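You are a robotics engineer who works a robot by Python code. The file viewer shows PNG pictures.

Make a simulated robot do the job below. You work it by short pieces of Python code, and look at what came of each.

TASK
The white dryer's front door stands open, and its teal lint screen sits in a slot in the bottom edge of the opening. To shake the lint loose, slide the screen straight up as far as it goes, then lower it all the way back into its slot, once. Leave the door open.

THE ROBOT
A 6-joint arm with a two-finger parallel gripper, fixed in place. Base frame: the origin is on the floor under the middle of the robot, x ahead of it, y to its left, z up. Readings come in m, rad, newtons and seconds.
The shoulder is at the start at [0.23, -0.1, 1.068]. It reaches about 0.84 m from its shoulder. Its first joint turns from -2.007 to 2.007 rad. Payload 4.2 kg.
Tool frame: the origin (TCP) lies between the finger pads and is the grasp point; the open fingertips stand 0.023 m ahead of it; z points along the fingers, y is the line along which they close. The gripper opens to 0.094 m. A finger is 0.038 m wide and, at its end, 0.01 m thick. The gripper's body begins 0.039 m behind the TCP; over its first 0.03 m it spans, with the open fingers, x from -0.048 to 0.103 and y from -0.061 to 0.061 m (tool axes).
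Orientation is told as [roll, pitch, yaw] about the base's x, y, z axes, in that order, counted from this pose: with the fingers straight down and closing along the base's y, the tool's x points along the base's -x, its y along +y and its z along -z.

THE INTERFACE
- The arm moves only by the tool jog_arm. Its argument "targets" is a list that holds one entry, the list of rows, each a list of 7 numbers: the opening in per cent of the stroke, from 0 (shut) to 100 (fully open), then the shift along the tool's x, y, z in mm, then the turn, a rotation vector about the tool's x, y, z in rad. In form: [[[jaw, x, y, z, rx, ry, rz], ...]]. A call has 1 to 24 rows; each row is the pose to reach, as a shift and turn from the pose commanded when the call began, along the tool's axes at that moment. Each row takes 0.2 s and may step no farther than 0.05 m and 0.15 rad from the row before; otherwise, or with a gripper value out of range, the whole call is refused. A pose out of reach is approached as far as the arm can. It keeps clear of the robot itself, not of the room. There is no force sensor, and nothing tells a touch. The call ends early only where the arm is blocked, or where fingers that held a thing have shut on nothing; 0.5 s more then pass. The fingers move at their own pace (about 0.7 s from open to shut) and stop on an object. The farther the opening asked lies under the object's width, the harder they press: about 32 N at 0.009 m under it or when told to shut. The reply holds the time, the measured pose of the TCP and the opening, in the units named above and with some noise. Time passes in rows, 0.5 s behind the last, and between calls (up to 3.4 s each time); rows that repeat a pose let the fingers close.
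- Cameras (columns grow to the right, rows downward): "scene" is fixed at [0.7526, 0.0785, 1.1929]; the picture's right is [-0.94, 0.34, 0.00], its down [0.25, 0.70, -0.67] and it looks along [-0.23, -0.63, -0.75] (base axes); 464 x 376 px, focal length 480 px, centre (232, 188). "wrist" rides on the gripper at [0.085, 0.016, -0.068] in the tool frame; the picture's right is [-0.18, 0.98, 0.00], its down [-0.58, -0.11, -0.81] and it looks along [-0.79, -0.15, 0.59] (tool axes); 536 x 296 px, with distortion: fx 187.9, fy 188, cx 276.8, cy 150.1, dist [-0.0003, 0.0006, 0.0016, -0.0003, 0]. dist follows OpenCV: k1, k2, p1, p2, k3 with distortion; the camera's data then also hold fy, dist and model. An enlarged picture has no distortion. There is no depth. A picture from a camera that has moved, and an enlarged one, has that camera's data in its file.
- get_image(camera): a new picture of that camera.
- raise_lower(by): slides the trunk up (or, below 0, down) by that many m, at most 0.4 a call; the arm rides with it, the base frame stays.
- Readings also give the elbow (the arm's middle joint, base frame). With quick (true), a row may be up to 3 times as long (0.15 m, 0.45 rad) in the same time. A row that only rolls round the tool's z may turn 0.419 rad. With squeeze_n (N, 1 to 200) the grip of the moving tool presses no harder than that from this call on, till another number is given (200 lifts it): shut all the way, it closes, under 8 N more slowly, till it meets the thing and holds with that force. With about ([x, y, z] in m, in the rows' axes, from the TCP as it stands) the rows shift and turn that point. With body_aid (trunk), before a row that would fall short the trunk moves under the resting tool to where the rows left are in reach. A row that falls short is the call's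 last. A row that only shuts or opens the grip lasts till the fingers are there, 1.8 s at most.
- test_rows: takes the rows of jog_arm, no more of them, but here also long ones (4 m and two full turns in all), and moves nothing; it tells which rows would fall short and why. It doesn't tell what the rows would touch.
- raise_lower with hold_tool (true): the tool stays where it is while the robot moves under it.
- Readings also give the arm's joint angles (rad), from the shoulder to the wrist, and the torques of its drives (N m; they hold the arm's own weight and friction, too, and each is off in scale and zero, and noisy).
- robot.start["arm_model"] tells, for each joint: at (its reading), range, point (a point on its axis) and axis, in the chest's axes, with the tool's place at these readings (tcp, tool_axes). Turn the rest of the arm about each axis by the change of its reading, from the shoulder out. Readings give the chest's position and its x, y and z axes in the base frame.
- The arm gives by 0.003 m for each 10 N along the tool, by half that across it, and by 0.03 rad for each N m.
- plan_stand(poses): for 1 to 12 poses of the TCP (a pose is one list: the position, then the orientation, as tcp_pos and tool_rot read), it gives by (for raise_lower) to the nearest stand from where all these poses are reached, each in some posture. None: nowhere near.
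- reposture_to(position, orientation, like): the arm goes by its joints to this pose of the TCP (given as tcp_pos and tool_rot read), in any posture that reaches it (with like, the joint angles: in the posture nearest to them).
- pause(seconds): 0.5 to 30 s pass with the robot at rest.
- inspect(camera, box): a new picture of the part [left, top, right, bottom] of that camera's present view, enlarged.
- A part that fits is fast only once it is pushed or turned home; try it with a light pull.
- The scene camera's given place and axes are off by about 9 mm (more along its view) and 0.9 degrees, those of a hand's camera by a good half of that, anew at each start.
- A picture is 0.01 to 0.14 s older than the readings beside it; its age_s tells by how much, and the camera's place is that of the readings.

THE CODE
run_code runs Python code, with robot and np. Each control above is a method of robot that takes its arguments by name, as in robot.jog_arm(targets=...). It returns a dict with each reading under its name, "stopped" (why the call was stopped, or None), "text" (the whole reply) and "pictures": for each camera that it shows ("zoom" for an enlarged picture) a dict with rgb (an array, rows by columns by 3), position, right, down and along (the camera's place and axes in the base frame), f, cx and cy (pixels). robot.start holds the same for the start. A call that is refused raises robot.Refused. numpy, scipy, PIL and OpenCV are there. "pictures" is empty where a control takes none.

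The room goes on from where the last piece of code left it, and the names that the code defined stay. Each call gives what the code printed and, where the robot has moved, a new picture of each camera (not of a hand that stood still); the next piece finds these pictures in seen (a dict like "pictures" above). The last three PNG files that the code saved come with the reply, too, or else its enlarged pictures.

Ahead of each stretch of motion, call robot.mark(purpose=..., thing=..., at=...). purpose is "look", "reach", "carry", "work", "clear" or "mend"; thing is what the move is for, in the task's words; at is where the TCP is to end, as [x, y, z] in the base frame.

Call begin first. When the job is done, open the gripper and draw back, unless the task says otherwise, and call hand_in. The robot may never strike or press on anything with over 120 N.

Request:
begin()

```text
The code runs in /workdir/runs/start0.
time_s: 0.0
tcp_pos: [0.3496, -0.2741, 0.7315]
tool_rot: [0.0, 0.0, 0.0]
grip_width: 0.0941
joint angles: [0.969, 1.082, 0.0, 2.552, 0.0, -0.492, -0.969]
joint torques: [0.45, -14.39, 1.66, 1.1, 0.18, -0.13, 0.1]
elbow: [0.4144, -0.3692, 1.1992]
trunk travel left (down, up): [-0.663, 0.327]
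chest position: [0.2316, -0.0, 1.0688]
chest axes: [[1.0, 0.0004, 0.0], [-0.0004, 1.0, 0.0001], [0.0, -0.0001, 1.0]]
at 0 s; pictures: scene, wrist
```

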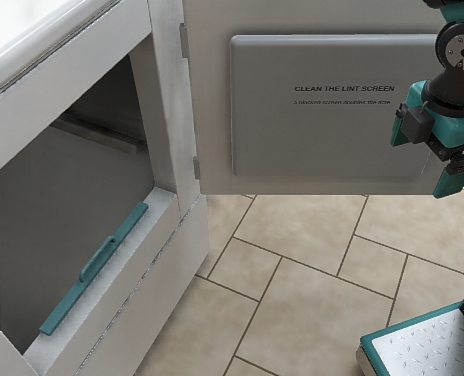

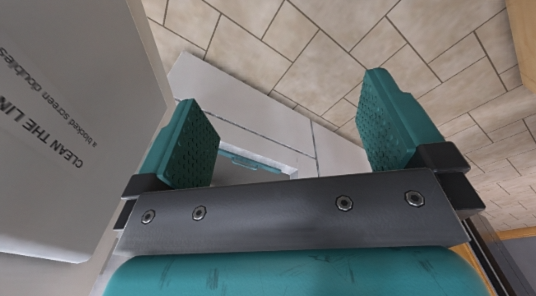

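```python
import json
s=robot.start
for k,v in s.items():
    if k!='pictures': print(k,v)
for c,p in s['pictures'].items():
    print(c,{k:(v if k!='rgb' else v.shape) for k,v in p.items()})
from PIL import Image
z1=robot.inspect(camera='scene',box=[20,180,180,350])
z2=robot.inspect(camera='wrist',box=[190,110,330,200])
for i,z in enumerate((z1,z2)):
    p=z['pictures']['zoom']
    print({k:(v if k!='rgb' else v.shape) for k,v in p.items()})
```

```text
stopped None
text time_s: 0.0
tcp_pos: [0.3496, -0.2741, 0.7315]
tool_rot: [0.0, 0.0, 0.0]
grip_width: 0.0941
joint angles: [0.969, 1.082, 0.0, 2.552, 0.0, -0.492, -0.969]
joint torques: [0.45, -14.39, 1.66, 1.1, 0.18, -0.13, 0.1]
elbow: [0.4144, -0.3692, 1.1992]
trunk travel left (down, up): [-0.663, 0.327]
chest position: [0.2316, -0.0, 1.0688]
chest axes: [[1.0, 0.0004, 0.0], [-0.0004, 1.0, 0.0001], [0.0, -0.0001, 1.0]]
time_s 0.0
tcp_pos [0.3496, -0.2741, 0.7315]
tool_rot [0.0, 0.0, 0.0]
grip_width 0.0941
joint angles [0.969, 1.082, 0.0, 2.552, 0.0, -0.492, -0.969]
joint torques [0.45, -14.39, 1.66, 1.1, 0.18, -0.13, 0.1]
elbow [0.4144, -0.3692, 1.1992]
trunk travel left (down, up) [-0.663, 0.327]
chest position [0.2316, -0.0, 1.0688]
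chest axes [[1.0, 0.0004, 0.0], [-0.0004, 1.0, 0.0001], [0.0, -0.0001, 1.0]]
arm_model {'at': [0.96883, 1.08193, 0.0, 2.5515, 0.0, -0.49201, -0.96918], 'range': [[-1.95477, 1.95477], [-0.31416, 2.70526], [0.0, 0.0], [0.03491, 2.56563], [-1.46608, 1.46608], [-2.00713, 2.00713], [-3.00197, 3.00197]], 'point': [[0.0, -0.0999, -0.0999], [0.0, -0.0999, 0.0001], [0.0524, -0.1762, 0.0494], [0.1845, -0.3685, 0.1321], [0.1401, -0.3039, -0.0915], [0.1198, -0.2744, -0.1585], [0.1198, -0.2744, -0.2285]], 'axis': [[0.0, -0.0001, -1.0], [0.8242, 0.5662, 0.0], [0.0, 0.0, 0.0], [0.8242, 0.5662, 0.0], [-0.4991, 0.7266, 0.4722], [0.8242, 0.5662, 0.0], [0.0001, -0.0002, -1.0]], 'slides': [False, False, False, False, False, False, False], 'tcp': [0.1198, -0.2744, -0.3355], 'tool_axes': [[-1.0, -0.0003, -0.0001], [-0.0003, 1.0, -0.0002], [0.0001, -0.0002, -1.0]]}
scene {'position': array([0.7526, 0.0785, 1.1929]), 'right': array([-0.9404,  0.3402,  0.    ]), 'down': array([ 0.254 ,  0.7023, -0.665 ]), 'along': array([-0.2262, -0.6254, -0.7468]), 'f': 479.8, 'cx': 232.0, 'cy': 188.0, 'age_s': 0.081, 'rgb': (376, 464, 3)}
wrist {'position': array([ 0.265 , -0.2569,  0.8003]), 'right': array([ 1.831e-01,  9.831e-01, -6.000e-04]), 'down': array([ 0.5815, -0.1078,  0.8064]), 'along': array([ 0.7926, -0.148 , -0.5914]), 'f': 187.9, 'cx': 276.8, 'cy': 150.1, 'fy': 188.0, 'dist': array([-0.0003,  0.0006,  0.0016, -0.0003,  0.    ]), 'model': 'radial', 'age_s': 0.04, 'rgb': (296, 536, 3)}
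{'position': array([0.7526, 0.0785, 1.1929]), 'right': array([-0.9404,  0.3402,  0.    ]), 'down': array([ 0.254 ,  0.7023, -0.665 ]), 'along': array([-0.2262, -0.6254, -0.7468]), 'f': 1061.2, 'cx': 513.1, 'cy': 17.7, 'age_s': 0.081, 'rgb': (376, 464, 3)}
{'position': array([ 0.265 , -0.2569,  0.8003]), 'right': array([ 1.831e-01,  9.831e-01, -6.000e-04]), 'down': array([ 0.5815, -0.1078,  0.8064]), 'along': array([ 0.7926, -0.148 , -0.5914]), 'f': 613.2, 'cx': 322.7, 'cy': 130.9, 'age_s': 0.04, 'rgb': (294, 536, 3)}
at 0 s; pictures: 002_zoom.png, 003_zoom.png
```

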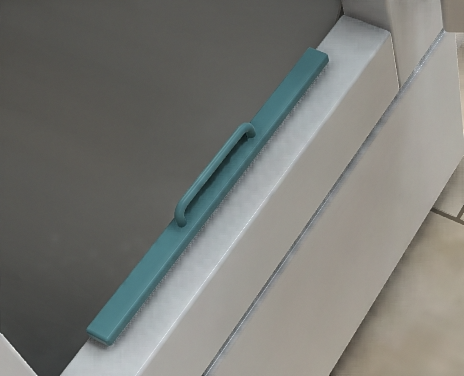

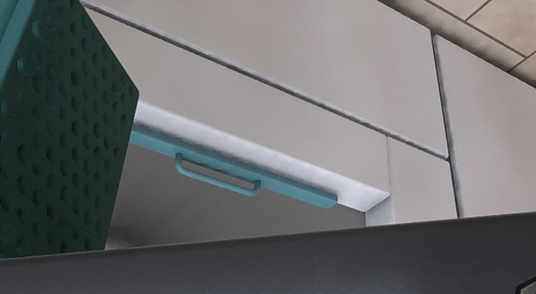

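```python
import cv2
def zoom(cam,box,name,scale=2):
    z=robot.inspect(camera=cam,box=box)
    p=z['pictures']['zoom']
    Image.fromarray(p['rgb']).resize((p['rgb'].shape[1]*scale,p['rgb'].shape[0]*scale),Image.BICUBIC).save(name)
    q=dict(p); q['f']=p['f']*scale; q['cx']=(p['cx']+0.5)*scale-0.5; q['cy']=(p['cy']+.5)*scale-.5
    return q
zs1=zoom('scene',[60,220,140,300],'a.png')
zw1=zoom('wrist',[215,135,305,185],'b.png')
zs0=zoom('scene',[0,0,464,376],'c.png')
for q in (zs1,zw1,zs0): print(q['f'],q['cx'],q['cy'])
```

```text
4510.0 1705.3 -300.3
2208.2 733.7 178.3
959.6 464.5 376.5
at 0 s; pictures: a.png, b.png, c.png
```

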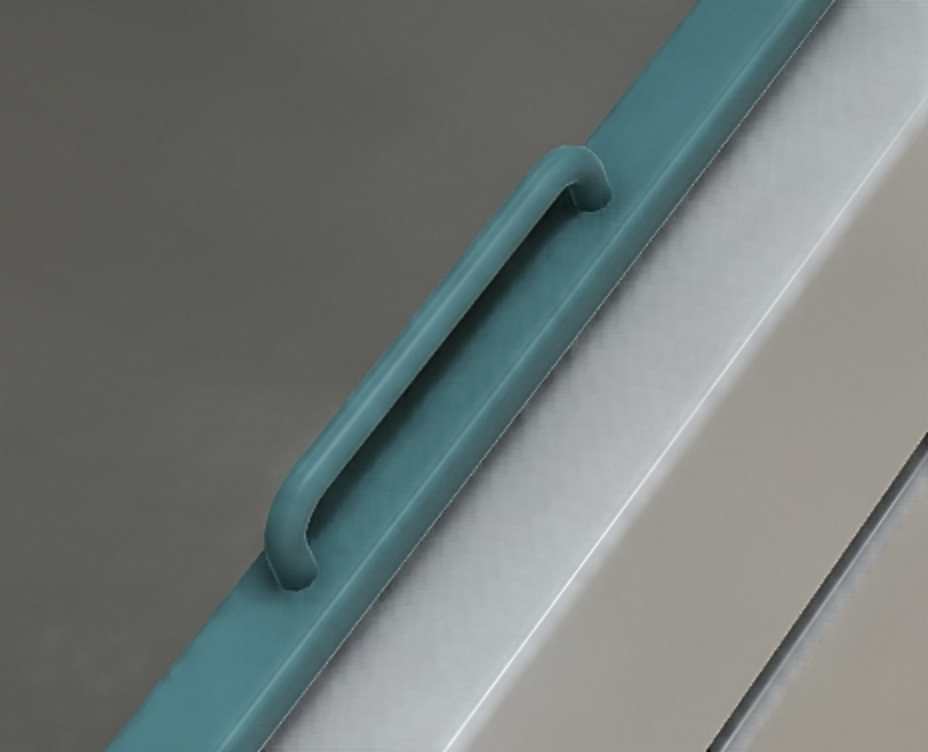

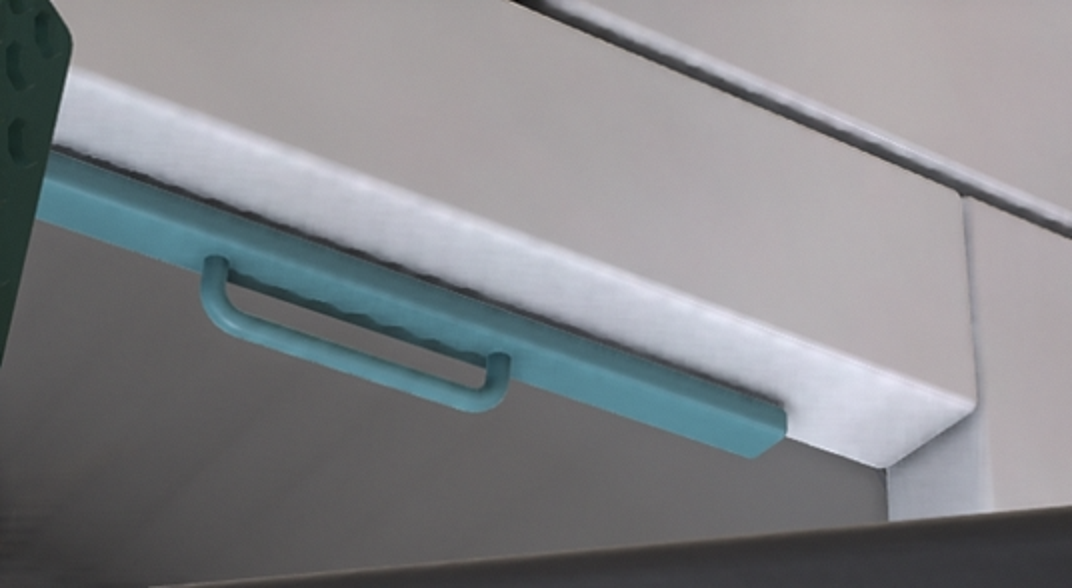

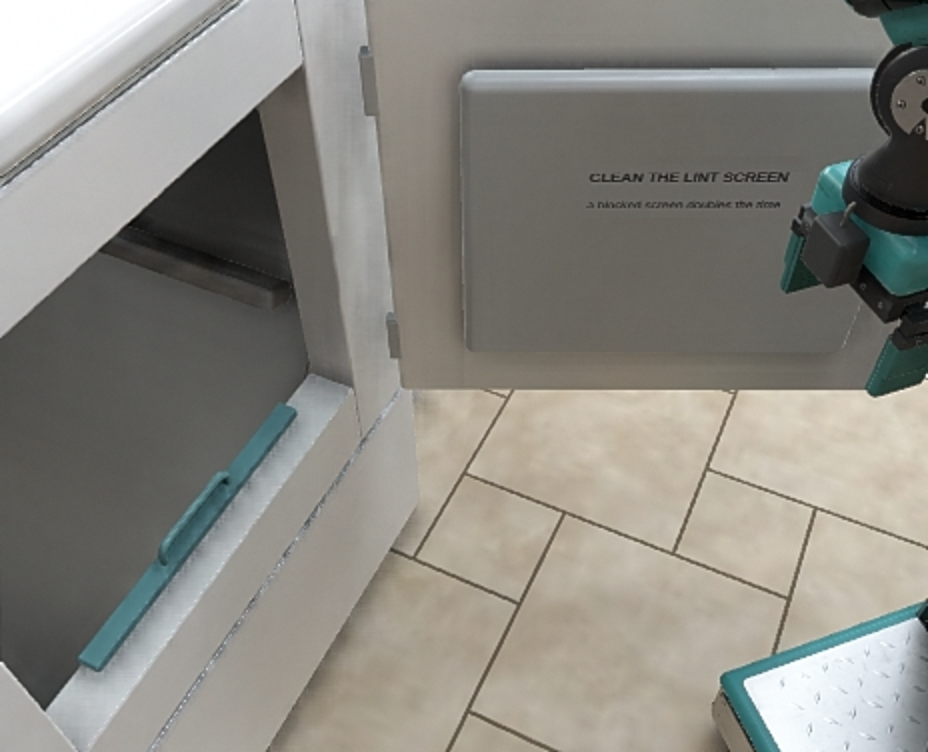

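```python
def ray(q,u,v):
    d=q['along']+q['right']*(u-q['cx'])/q['f']+q['down']*(v-q['cy'])/q.get('fy',q['f'])
    return np.array(q['position']),d/np.linalg.norm(d)
def tri(*obs):
    A=np.zeros((3,3));b=np.zeros(3);rs=[ray(*o) for o in obs]
    for o,d in rs:
        M=np.eye(3)-np.outer(d,d);A+=M;b+=M@o
    x=np.linalg.solve(A,b)
    return x,[np.linalg.norm(np.cross(x-o,d)) for o,d in rs]
def proj(q,P):
    d=np.array(P)-q['position'];z=d@q['along']
    return np.array([q['cx']+q['f']*(d@q['right'])/z,q['cy']+q.get('fy',q['f'])*(d@q['down'])/z])
def onz(q,u,v,z):
    o,d=ray(q,u,v);return o+d*(z-o[2])/d[2]
np.set_printoptions(precision=4,suppress=True)
print('foot-',tri((zs1,592,200),(zw1,216,260)))
print('foot+',tri((zs1,294,578),(zw1,499,356)))
print('end back',tri((zs0,80,660),(zw1,755,458)))
print('end front',tri((zs0,98,668),(zw1,786,425)))
print('bar-',tri((zs1,565,163),(zw1,228,318)))
print('bar+',tri((zs1,298,490),(zw1,470,402)))
```

```text
foot- (array([ 0.7846, -0.5147,  0.422 ]), [np.float64(5.206805820390762e-05), np.float64(5.206805820378234e-05)])
foot+ (array([ 0.8561, -0.4454,  0.421 ]), [np.float64(0.00027282477155653157), np.float64(0.0002728247715563609)])
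end back (array([ 0.9371, -0.3747,  0.4215]), [np.float64(2.0572478960144927e-05), np.float64(2.0572478960025455e-05)])
end front (array([ 0.9238, -0.3626,  0.418 ]), [np.float64(0.0014051440056731272), np.float64(0.0014051440056732079)])
bar- (array([ 0.7872, -0.5093,  0.4424]), [np.float64(0.0005951962971316397), np.float64(0.0005951962971316724)])
bar+ (array([ 0.85  , -0.4516,  0.4409]), [np.float64(0.0001032216818071475), np.float64(0.00010322168180724305)])
at 0 s; pictures: none, as the robot has not moved
```

```python
zs2=zoom('scene',[110,160,230,260],'a.png')
zs3=zoom('scene',[0,0,220,180],'b.png')
zs4=zoom('scene',[0,290,106,376],'c.png')
```

```text
at 0 s; pictures: a.png, b.png, c.png
```

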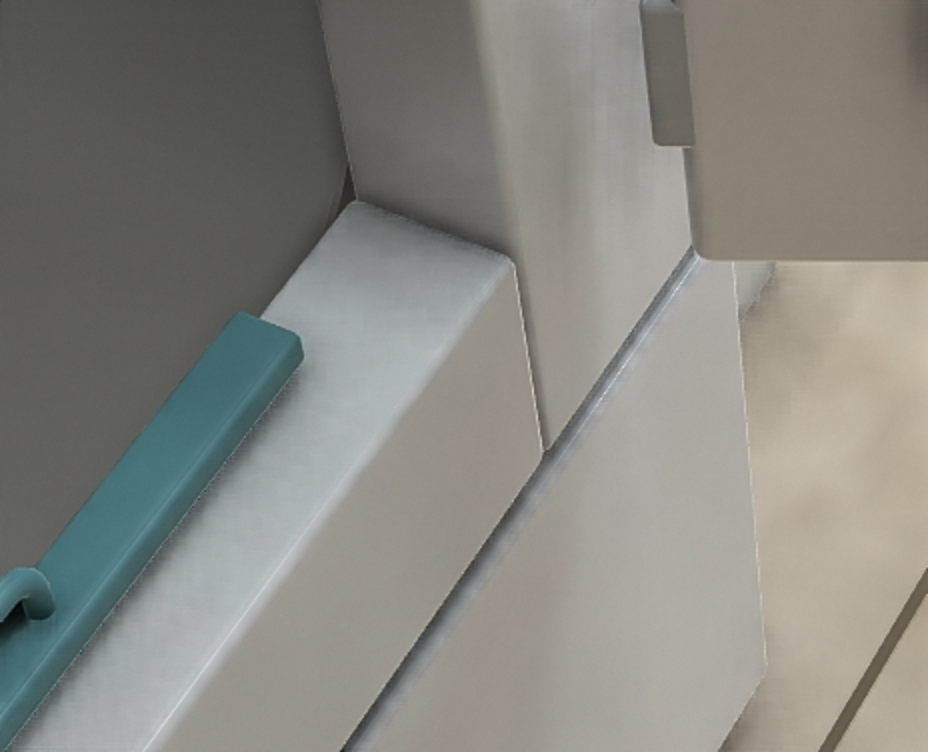

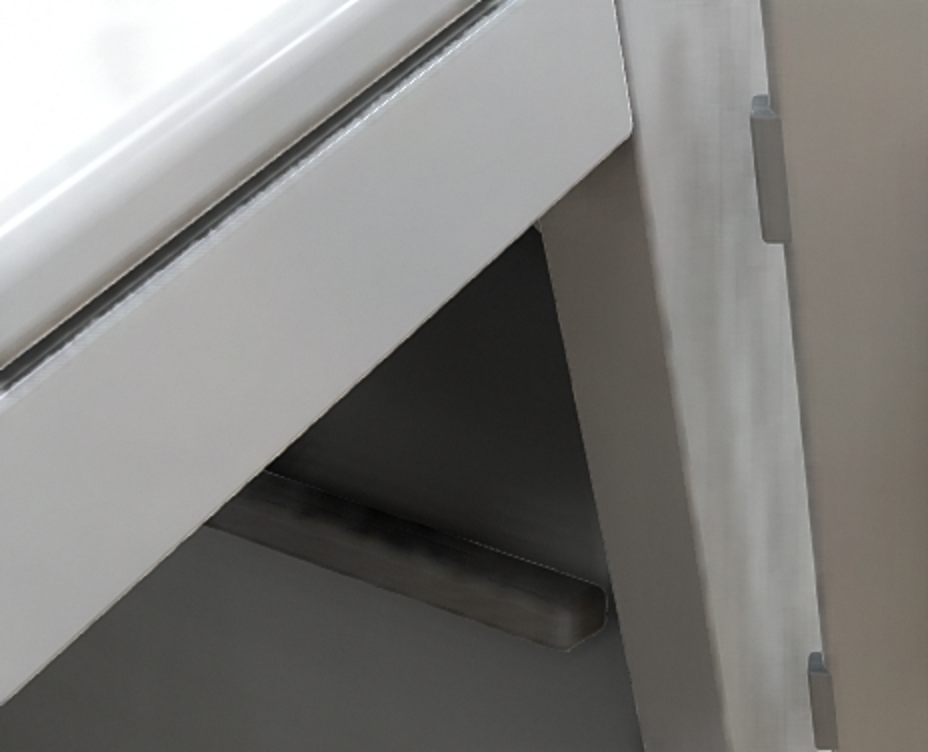

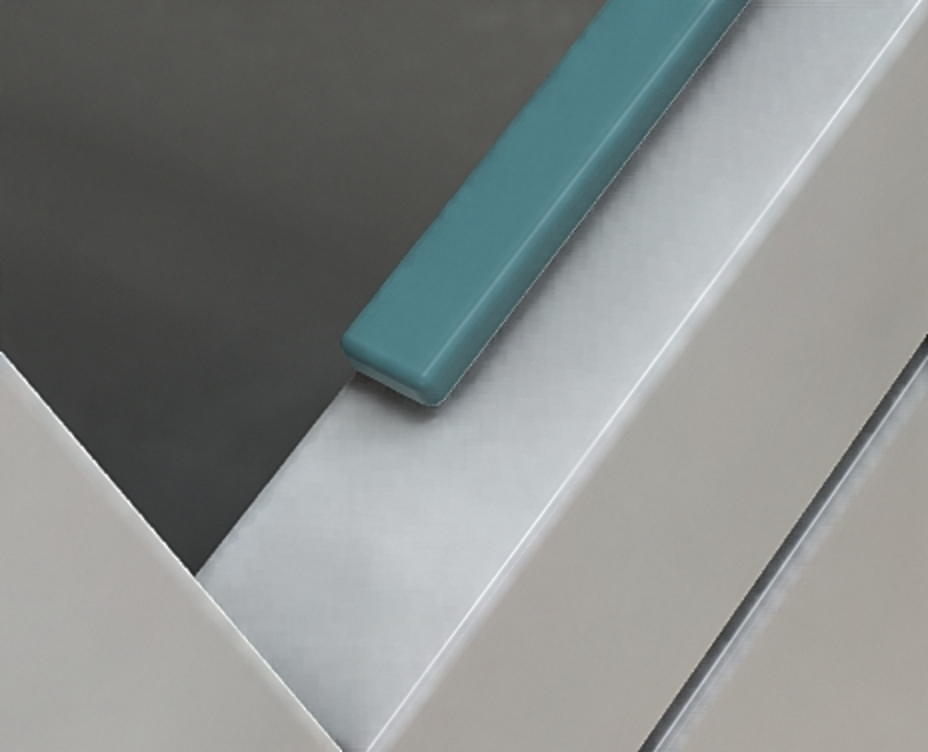

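```python
print('sill front + corner',tri((zs4,355,765),(zw1,975,405)))
zt=0.4215
for nm,q,u,v in [('e+back',zs4,341,342),('e+front',zs4,428,385),('e-back',zs2,240,311),('e-front',zs2,298,336)]:
    print(nm,onz(q,u,v,zt))
a=onz(zs4,341,342,zt);b=onz(zs2,240,311,zt)
print(np.degrees(np.arctan2(*(a-b)[[1,0]])),np.linalg.norm(a-b))
zs=0.409
c1=onz(zs4,355,765,zs);c2=onz(zs2,513,262,zs);c3=onz(zs2,356,200,zs)
print(c1,c2,c3,np.degrees(np.arctan2(*(c1-c2)[[1,0]])))
w1=onz(zw1,975,405,zs);w2=onz(zw1,75,68,zs);print(w1,w2,np.degrees(np.arctan2(*(w1-w2)[[1,0]])))
ang=np.arctan2(*(a-b)[[1,0]])
U=np.array([np.cos(ang),np.sin(ang),0]);N=np.array([-np.sin(ang),np.cos(ang),0]) # N out of the dryer
H=np.array([0.8195,-0.4803,0.4415])
def loc(P): return np.array([(P-H)@U,(P-H)@N,P[2]])
def onplane(q,u,v,P0,n):
    o,d=ray(q,u,v);return o+d*((P0-o)@n)/(d@n)
for c in (c1,c2,c3,a,b): print(loc(c))
for nm,q,u,v in [('top corner',zs3,632,135),('top edge',zs3,0,706),('seam',zs3,0,385),('hinge lo',zs2,695,258),('jamb+',zs4,0,352),('bottom',zs2,765,675)]:
    P=onplane(q,u,v,c1,N);print(nm,P,loc(P))
hl=onplane(zs2,695,258,c1,N)
for u,v in [(402,388),(600,389),(865,390)]:
    P=onz(zs0,u,v,hl[2]);print('door',P,loc(P))
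print('tcp',loc(np.array(s['tcp_pos'])),'shoulder',loc(np.array([0.23,-0.1,1.068])))
```

```text
sill front + corner (array([ 0.9472, -0.2985,  0.4033]), [np.float64(0.0014071927082044832), np.float64(0.001407192708204666)])
e+back [ 0.9383 -0.3765  0.4215]
e+front [ 0.9233 -0.3616  0.4215]
e-back [ 0.7131 -0.598   0.4215]
e-front [ 0.7    -0.5836  0.4215]
44.53081094560785 0.3158700634179926
[ 0.9462 -0.2973  0.409 ] [ 0.6347 -0.6004  0.409 ] [ 0.6714 -0.6391  0.409 ] 44.21227509479912
[ 0.936  -0.2966  0.409 ] [ 0.7043 -0.527   0.409 ] 44.828715412020415
[0.2187 0.0416 0.409 ]
[-0.216  0.044  0.409]
[-0.217  -0.0093  0.409 ]
[ 0.1575 -0.0093  0.4215]
[-0.1584 -0.0093  0.4215]
top corner [ 0.6411 -0.5975  0.7989] [-0.2094  0.0416  0.7989]
top edge [ 0.8724 -0.3699  0.7981] [0.1152 0.0416 0.7981]
seam [ 0.8438 -0.3981  0.8785] [0.0749 0.0416 0.8785]
hinge lo [ 0.562  -0.6753  0.301 ] [-0.3203  0.0416  0.301 ]
jamb+ [ 0.948  -0.2956  0.586 ] [0.2212 0.0416 0.586 ]
bottom [ 0.5412 -0.6957  0.0229] [-0.3494  0.0416  0.0229]
door [ 0.5613 -0.6767  0.301 ] [-0.3218  0.0411  0.301 ]
door [ 0.3327 -0.5923  0.301 ] [-0.4256  0.2615  0.301 ]
door [ 0.0271 -0.48    0.301 ] [-0.5647  0.5559  0.301 ]
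tcp [-0.1904  0.4765  0.7315] shoulder [-0.1535  0.6845  1.068 ]
at 0 s; pictures: none, as the robot has not moved
```

```python
from scipy.spatial.transform import Rotation as Rot
zg=zoom('scene',[330,0,464,210],'a.png')
R0=np.diag([-1.,1,-1])
def Rtool(th,ang=ang):
    U=np.array([np.cos(ang),np.sin(ang),0]);N=np.array([-np.sin(ang),np.cos(ang),0]);Z=np.array([0,0,1.])
    z=-np.cos(th)*Z-np.sin(th)*N;x=-U;y=np.cross(z,x)
    return np.c_[x,y,z]
def rpy(R): return Rot.from_matrix(R@R0.T).as_euler('xyz')
def fromrpy(e): return Rot.from_euler('xyz',e).as_matrix()@R0
for deg in (30,35,40,45,80):
    R=Rtool(np.radians(deg));e=rpy(R)
    poses=[list(H-R[:,2]*0.012+[0,0,dz])+list(e) for dz in (0,0.1,0.2)]+[list(H-R[:,2]*0.12)+list(e)]
    print(deg,e,robot.plan_stand(poses=[[float(x) for x in p] for p in poses])['text'])
```

```text
30 [-0.5236  0.      0.7772] by: -0.4
35 [-0.6109  0.      0.7772] by: -0.4
40 [-0.6981  0.      0.7772] by: -0.4
45 [-0.7854  0.      0.7772] by: -0.4
80 [-1.3963  0.      0.7772] by: -0.5
at 0 s; pictures: scene, wrist, a.png
```

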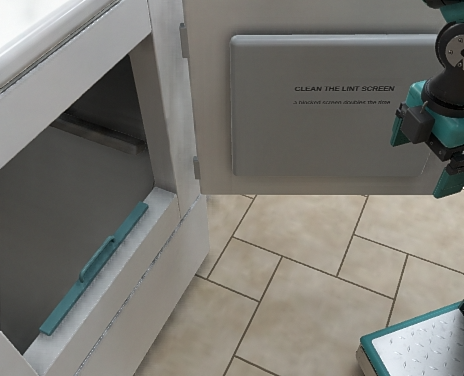

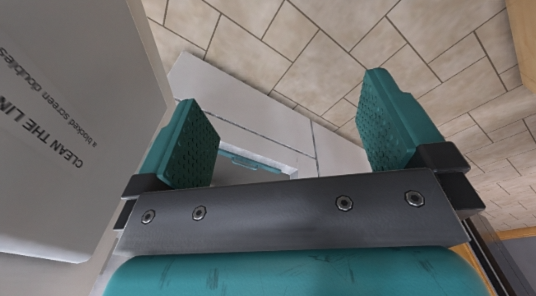

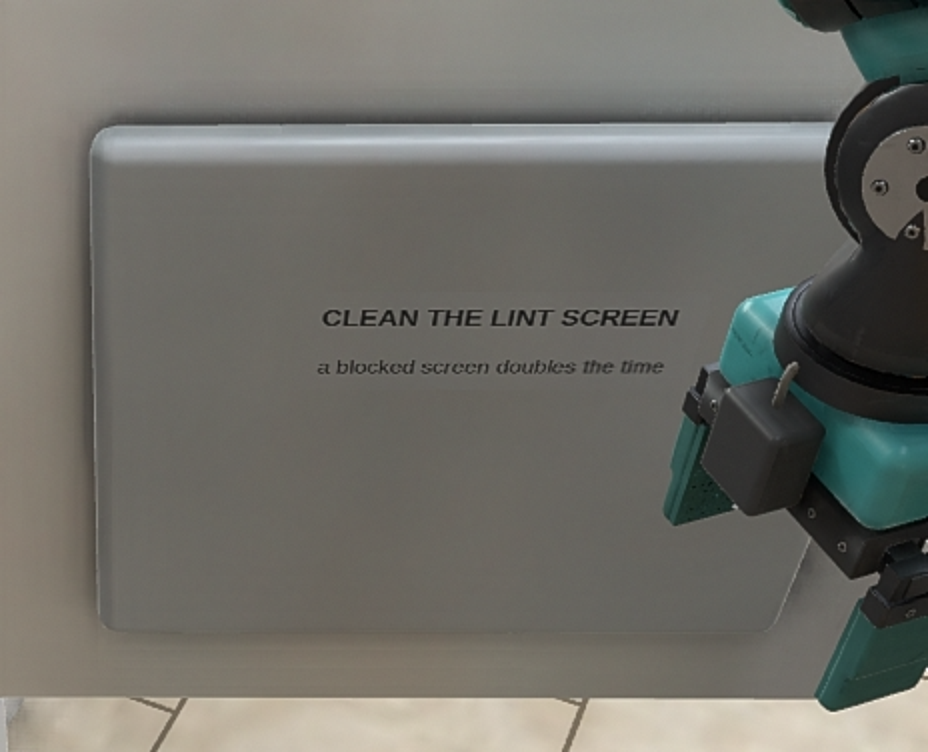

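```python
from scipy.optimize import least_squares
from scipy.spatial.transform import Slerp
am=s['arm_model'];q0=np.array(am['at']);rng=np.array(am['range']);PT=np.array(am['point']);AX=np.array(am['axis'])
idx=[0,1,3,4,5,6]
def fk(q,chest):
    R=np.eye(3);t=np.array(chest,float);pts=[];axs=[]
    for i in range(7):
        pts.append(R@PT[i]+t);axs.append(R@AX[i])
        if i==2: continue
        Ri=Rot.from_rotvec(AX[i]/np.linalg.norm(AX[i])*(q[i]-q0[i])).as_matrix()
        t=t+R@(PT[i]-Ri@PT[i]);R=R@Ri
    return R@np.array(am['tcp'])+t,R@np.array(am['tool_axes']).T,np.array(pts),np.array(axs)
def ik(P,R,chest,qi):
    def f(x):
        q=np.zeros(7);q[idx]=x;p,r,_,_=fk(q,chest)
        return np.r_[p-P,0.3*Rot.from_matrix(r@R.T).as_rotvec()]
    r=least_squares(f,np.clip(np.array(qi)[idx],rng[idx,0]+1e-4,rng[idx,1]-1e-4),bounds=(rng[idx,0],rng[idx,1]))
    q=np.zeros(7);q[idx]=r.x;return q,np.linalg.norm(r.fun)
ch0=np.array(s['chest position'])
for deg in (35,45):
  R=Rtool(np.radians(deg))
  for by in (-0.25,-0.3,-0.35,-0.4,-0.5):
    for dz in (0,0.1,0.2):
        q,e=ik(H-R[:,2]*0.012+[0,0,dz],R,ch0+[0,0,by],[0.6,1.2,0,1,0,0.5,-1])
        p,r,pts,_=fk(q,ch0+[0,0,by])
        print(deg,by,dz,q.round(2),round(e,4),'elbow',loc(pts[3]).round(3),'wrist',loc(pts[5]).round(3))
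print(onz(zs0,722,677,0.2),onz(zs0,722,677,0.3))
```

```text
35 -0.25 0 [ 0.51  1.55  0.    0.8   0.16  0.19 -1.37] 0.0 elbow [-0.056  0.347  0.789] wrist [0.    0.108 0.596]
35 -0.25 0.1 [ 0.51  1.28  0.    1.05  0.16  0.21 -1.37] 0.0 elbow [-0.057  0.351  0.883] wrist [0.    0.108 0.696]
35 -0.25 0.2 [ 0.51  1.08  0.    1.13  0.17  0.33 -1.39] 0.0 elbow [-0.062  0.371  0.952] wrist [0.    0.108 0.796]
35 -0.3 0 [ 0.51  1.41  0.    0.95  0.16  0.19 -1.37] 0.0 elbow [-0.055  0.346  0.79 ] wrist [0.    0.108 0.596]
35 -0.3 0.1 [ 0.51  1.17  0.    1.11  0.16  0.26 -1.38] 0.0 elbow [-0.059  0.36   0.87 ] wrist [0.    0.108 0.696]
35 -0.3 0.2 [ 0.51  1.    0.    1.13  0.17  0.42 -1.41] 0.0 elbow [-0.065  0.383  0.929] wrist [0.    0.108 0.796]
35 -0.35 0 [ 0.51  1.28  0.    1.05  0.16  0.21 -1.37] 0.0 elbow [-0.057  0.351  0.783] wrist [0.    0.108 0.596]
35 -0.35 0.1 [ 0.51  1.08  0.    1.13  0.17  0.33 -1.39] 0.0 elbow [-0.062  0.371  0.852] wrist [0.    0.108 0.696]
35 -0.35 0.2 [ 0.51  0.93  0.    1.1   0.18  0.51 -1.43] 0.0 elbow [-0.068  0.394  0.9  ] wrist [0.    0.108 0.796]
35 -0.4 0 [ 0.51  1.17  0.    1.11  0.16  0.26 -1.38] 0.0 elbow [-0.059  0.36   0.77 ] wrist [0.    0.108 0.596]
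35 -0.4 0.1 [ 0.51  1.    0.    1.13  0.17  0.42 -1.41] 0.0 elbow [-0.065  0.383  0.829] wrist [0.    0.108 0.696]
35 -0.4 0.2 [ 0.51  0.87  0.    1.04  0.2   0.63 -1.45] 0.0 elbow [-0.07   0.403  0.865] wrist [0.    0.108 0.796]
35 -0.5 0 [ 0.51  1.    0.    1.13  0.17  0.42 -1.41] 0.0 elbow [-0.065  0.383  0.729] wrist [0.    0.108 0.596]
35 -0.5 0.1 [ 0.51  0.87  0.    1.04  0.2   0.63 -1.45] 0.0 elbow [-0.07   0.403  0.765] wrist [0.    0.108 0.696]
35 -0.5 0.2 [ 0.5   0.85  0.    0.77  0.28  0.92 -1.55] 0.0 elbow [-0.069  0.41   0.773] wrist [0.    0.108 0.796]
45 -0.25 0 [ 0.5   1.54  0.    0.94  0.21 -0.09 -1.34] 0.0 elbow [-0.049  0.348  0.795] wrist [0.    0.134 0.575]
45 -0.25 0.1 [ 0.5   1.27  0.    1.18  0.21 -0.07 -1.34] 0.0 elbow [-0.051  0.354  0.889] wrist [0.    0.134 0.675]
45 -0.25 0.2 [ 0.5   1.05  0.    1.28  0.21  0.05 -1.37] 0.0 elbow [-0.058  0.376  0.961] wrist [0.    0.134 0.775]
45 -0.3 0 [ 0.5   1.39  0.    1.08  0.21 -0.09 -1.34] 0.0 elbow [-0.049  0.348  0.795] wrist [0.    0.134 0.575]
45 -0.3 0.1 [ 0.5   1.15  0.    1.24  0.21 -0.02 -1.35] 0.0 elbow [-0.054  0.364  0.877] wrist [0.    0.134 0.675]
45 -0.3 0.2 [ 0.5   0.96  0.    1.29  0.21  0.13 -1.38] 0.0 elbow [-0.062  0.39   0.94 ] wrist [0.    0.134 0.775]
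45 -0.35 0 [ 0.5   1.27  0.    1.18  0.21 -0.07 -1.34] 0.0 elbow [-0.051  0.354  0.789] wrist [0.    0.134 0.575]
45 -0.35 0.1 [ 0.5   1.05  0.    1.28  0.21  0.05 -1.37] 0.0 elbow [-0.058  0.376  0.861] wrist [0.    0.134 0.675]
45 -0.35 0.2 [ 0.49  0.88  0.    1.27  0.21  0.22 -1.4 ] 0.0 elbow [-0.066  0.404  0.914] wrist [0.    0.134 0.775]
45 -0.4 0 [ 0.5   1.15  0.    1.24  0.21 -0.02 -1.35] 0.0 elbow [-0.054  0.364  0.777] wrist [0.    0.134 0.575]
45 -0.4 0.1 [ 0.5   0.96  0.    1.29  0.21  0.13 -1.38] 0.0 elbow [-0.062  0.39   0.84 ] wrist [0.    0.134 0.675]
45 -0.4 0.2 [ 0.49  0.81  0.    1.23  0.22  0.33 -1.43] 0.0 elbow [-0.07   0.417  0.883] wrist [0.    0.134 0.775]
45 -0.5 0 [ 0.5   0.96  0.    1.29  0.21  0.13 -1.38] 0.0 elbow [-0.062  0.39   0.74 ] wrist [0.    0.134 0.575]
45 -0.5 0.1 [ 0.49  0.81  0.    1.23  0.22  0.33 -1.43] 0.0 elbow [-0.07   0.417  0.783] wrist [0.    0.134 0.675]
45 -0.5 0.2 [ 0.49  0.74  0.    1.05  0.26  0.58 -1.5 ] 0.0 elbow [-0.074  0.434  0.804] wrist [0.    0.134 0.775]
[ 0.3378 -0.2481  0.2   ] [ 0.3796 -0.2152  0.3   ]
at 0 s; pictures: none, as the robot has not moved
```

```python
TH=np.radians(35);RG=Rtool(TH)
def show(r):
    print({k:r[k] for k in ('stopped','time_s','tcp_pos','tool_rot','grip_width','joint angles','joint torques','chest position')})
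def rows_to(P0,Rr0,poses):
    out=[]
    for j,P,R in poses:
        out.append([float(j)]+[float(x) for x in Rr0.T@(P-P0)*1000]+[float(x) for x in Rot.from_matrix(Rr0.T@R).as_rotvec()])
    return out
def line(P0,Ra,j0,P1,Rb,j1,n,smooth=True):
    sl=Slerp([0,1],Rot.from_matrix([Ra,Rb]));o=[]
    for i in range(1,n+1):
        t=i/n
        if smooth: t=t*t*(3-2*t)
        o.append((j0+(j1-j0)*t,P0+(P1-P0)*t,sl(t).as_matrix()))
    return o
Ppre=H-RG[:,2]*0.07
robot.mark(purpose='reach',thing='lint screen',at=[float(x) for x in Ppre])
r=robot.raise_lower(by=-0.3);show(r)
Pc=np.array(r['tcp_pos']);Rc=fromrpy(r['tool_rot'])
rows=rows_to(Pc,Rc,line(Pc,Rc,100,Ppre,RG,35,16))
t=robot.test_rows(targets=[rows]);print(t['text'])
t2=robot.test_rows(targets=[rows_to(Pc,Rc,[(35,Ppre,RG),(35,H-RG[:,2]*0.005,RG),(35,H+[0,0,0.2],RG)])]);print(t2['text'])
```

```text
{'stopped': None, 'time_s': 4.2, 'tcp_pos': [0.3504, -0.2745, 0.4327], 'tool_rot': [0.0, 0.0, 0.0], 'grip_width': 0.0941, 'joint angles': [0.969, 1.084, 0.0, 2.548, 0.0, -0.49, -0.97], 'joint torques': [0.5, -14.07, 1.8, 0.91, 0.18, -0.26, 0.1], 'chest position': [0.2302, -0.001, 0.7693]}
every row is in reach
every row is in reach
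at 4 s; pictures: scene, wrist
```

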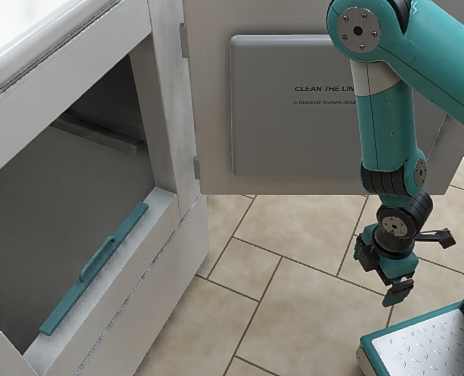

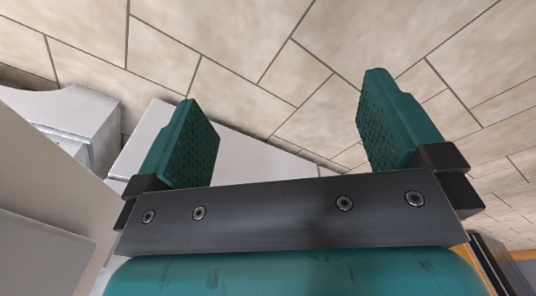

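```python
r=robot.jog_arm(targets=[rows]);show(r)
Pc=Ppre.copy();Rc=RG.copy()
print(Pc,rpy(Rc))
rA=r
zwA=zoom('wrist',[150,0,450,200],'a.png')
zsA=zoom('scene',[30,170,190,340],'b.png')
```

```text
{'stopped': None, 'time_s': 7.7, 'tcp_pos': [0.7908, -0.4511, 0.4979], 'tool_rot': [-0.606, 0.003, 0.775], 'grip_width': 0.0328, 'joint angles': [0.494, 1.204, 0.0, 1.251, 0.175, 0.099, -1.339], 'joint torques': [0.19, -23.79, 1.71, -7.66, 0.6, -0.76, 0.05], 'chest position': [0.2303, -0.001, 0.7693]}
[ 0.7913 -0.4517  0.4988] [-0.6109  0.      0.7772]
at 8 s; pictures: scene, wrist, a.png, b.png
```

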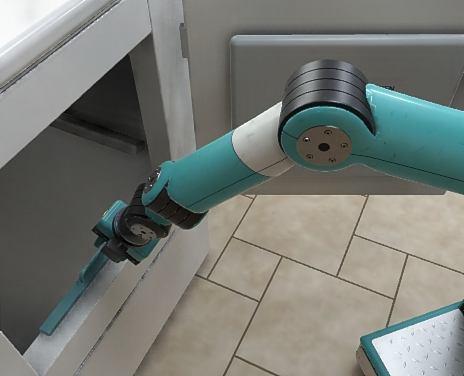

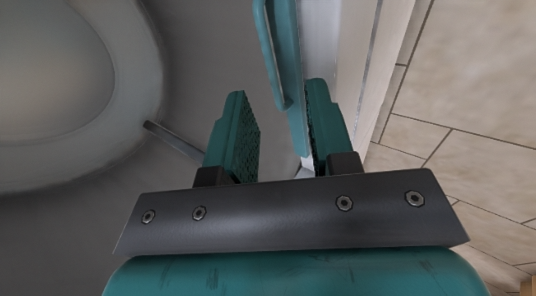

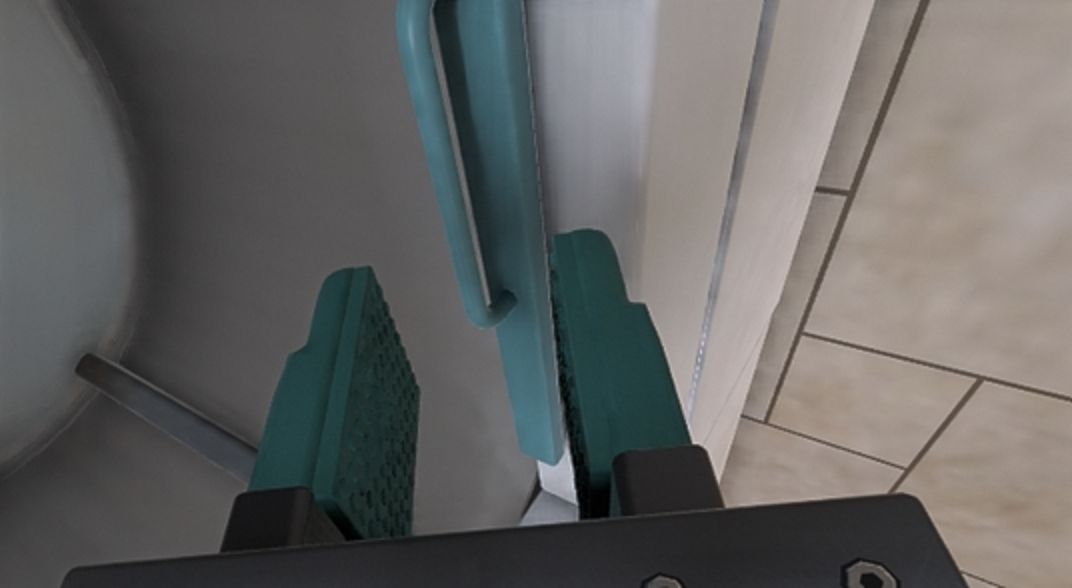

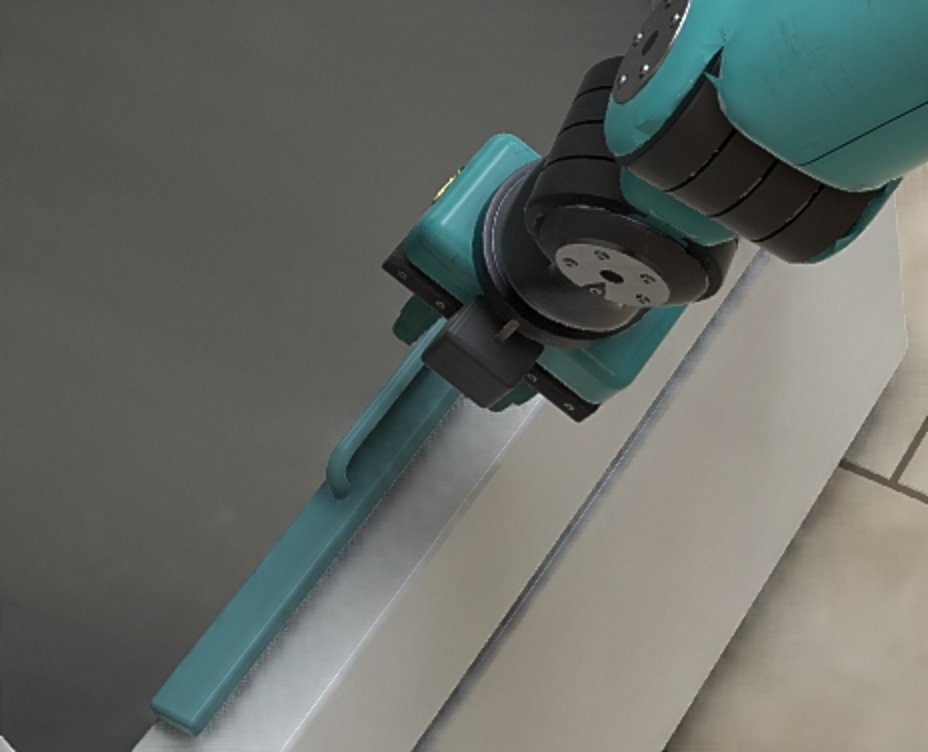

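```python
zwB=zoom('wrist',[215,65,365,185],'a.png')
zwC=zoom('wrist',[240,0,340,55],'b.png')
zwD=zoom('wrist',[255,70,345,120],'c.png')
for q in (zwB,zwC,zwD):
    print([proj(q,P) for P in ([0.7846,-0.5147,0.422],[0.8561,-0.4454,0.421],a)])
Pm=np.array(rA['tcp_pos']);Rm=fromrpy(rA['tool_rot'])
print(Rm.T@(zwB['position']-Pm),Rm.T@zwB['right'],Rm.T@zwB['down'],Rm.T@zwB['along'])
for x in (0.019,-0.019):
    for y in (-0.0264,-0.0164,0.0164,0.0264):
        print(x,y,proj(zwB,Pm+Rm@[x,y,0.023]))
```

```text
[array([ 477.8132, -357.283 ]), array([559.0101, 208.3649]), array([572.289 , 461.0358])]
[array([409.217 , -84.0883]), array([ 585.639 , 1144.9328]), array([ 614.491 , 1693.9277])]
[array([ 279.0365, -916.8429]), array([473.7145, 439.3566]), array([ 505.552 , 1045.1611])]
[ 0.0858  0.0158 -0.0694] [-0.1848  0.9829  0.0009] [-0.5811 -0.1085 -0.8065] [-0.7925 -0.1495  0.5912]
0.019 -0.0264 [237.2601 166.1959]
0.019 -0.0164 [314.4607 153.9879]
0.019 0.0164 [582.7632 111.5601]
0.019 0.0264 [669.5045  97.8433]
-0.019 -0.0264 [331.0446 359.5583]
-0.019 -0.0164 [392.9094 351.9608]
-0.019 0.0164 [605.2676 325.8813]
-0.019 0.0264 [673.0565 317.5563]
at 8 s; pictures: a.png, b.png, c.png
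```

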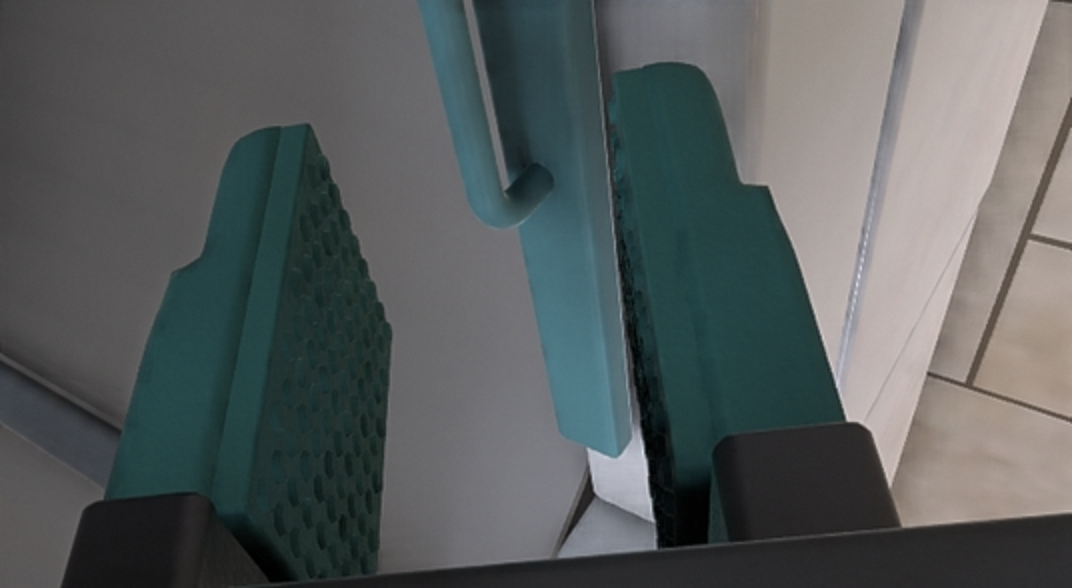

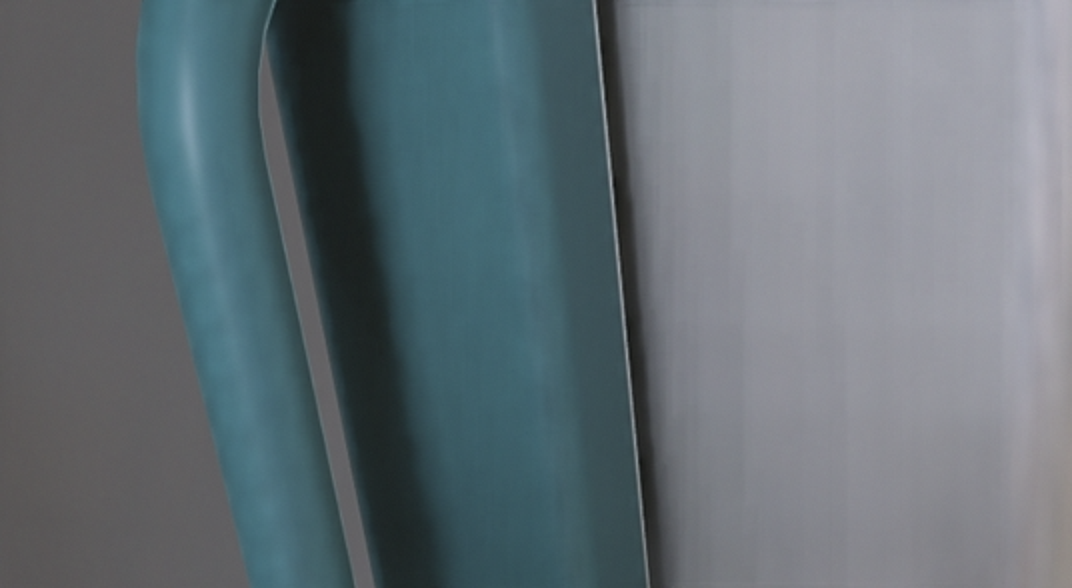

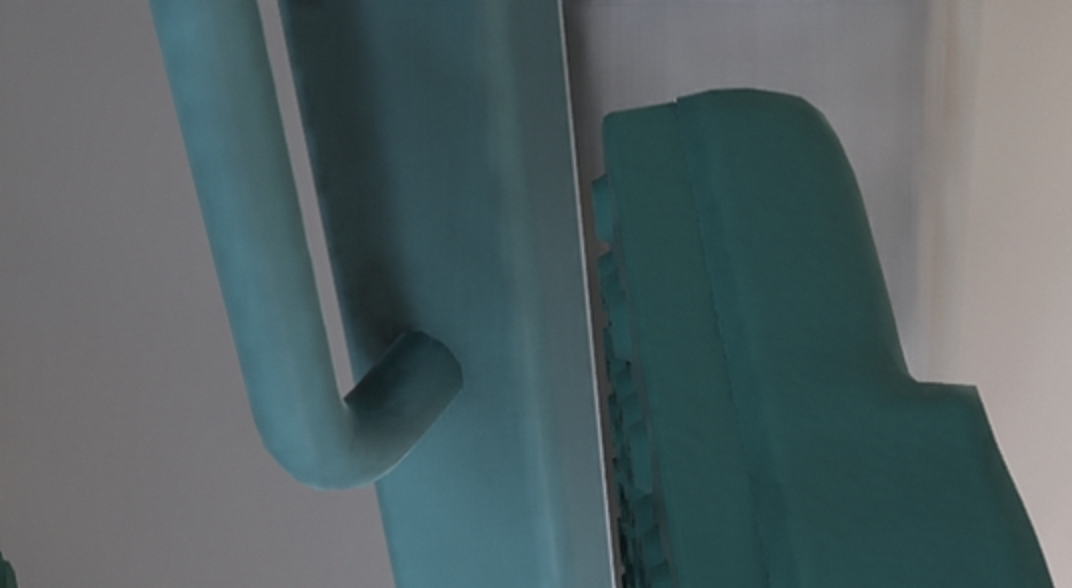

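```python
def crop(p,box,name,sc=6):
    l,t,rr,bb=box
    Image.fromarray(p['rgb'][t:bb,l:rr]).resize(((rr-l)*sc,(bb-t)*sc),Image.BICUBIC).save(name)
    q=dict(p);q['f']=p['f']*sc;q['fy']=p.get('fy',p['f'])*sc;q['cx']=(p['cx']-l)*sc;q['cy']=(p['cy']-t)*sc
    return q
cw0=crop(s['pictures']['wrist'],(150,55,410,165),'a.png',5)
P0=np.array(s['tcp_pos'])
for x in (0.019,-0.019):
    for y in (-0.047,0.047):
        print(x,y,proj(cw0,P0+R0@[x,y,0.023]))
for x in (0.019,-0.019):
    for y in (-0.057,-0.047,0.047,0.057):
        print(x,y,proj(zg,P0+R0@[x,y,0.023]))
zsB=zoom('scene',[75,215,155,285],'b.png')
for x in (0.019,-0.019):
    for y in (-0.0264,-0.0164,0.0164,0.0264):
        print(x,y,proj(zsB,Pm+Rm@[x,y,0.023]))
zwE=zoom('wrist',[275,130,335,185],'c.png')
```

```text
0.019 -0.047 [219.7888 240.3889]
0.019 0.047 [1015.4527  114.7828]
-0.019 -0.047 [350.0951 431.2826]
-0.019 0.047 [977.9353 354.4579]
0.019 -0.057 [717.913  498.5392]
0.019 -0.047 [731.6648 514.0549]
0.019 0.047 [873.9002 674.5351]
0.019 0.057 [890.5644 693.3369]
-0.019 -0.057 [638.3569 519.9339]
-0.019 -0.047 [651.5657 535.8321]
-0.019 0.047 [788.3515 700.4698]
-0.019 0.057 [804.3972 719.7827]
0.019 -0.0264 [297.5703 177.2366]
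0.019 -0.0164 [344.7107 214.4676]
0.019 0.0164 [497.8981 335.4534]
0.019 0.0264 [544.1698 371.9982]
-0.019 -0.0264 [158.4942 346.5598]
-0.019 -0.0164 [207.2114 384.411 ]
-0.019 0.0164 [365.4835 507.3817]
-0.019 0.0264 [413.279  544.5168]
at 8 s; pictures: a.png, b.png, c.png
```

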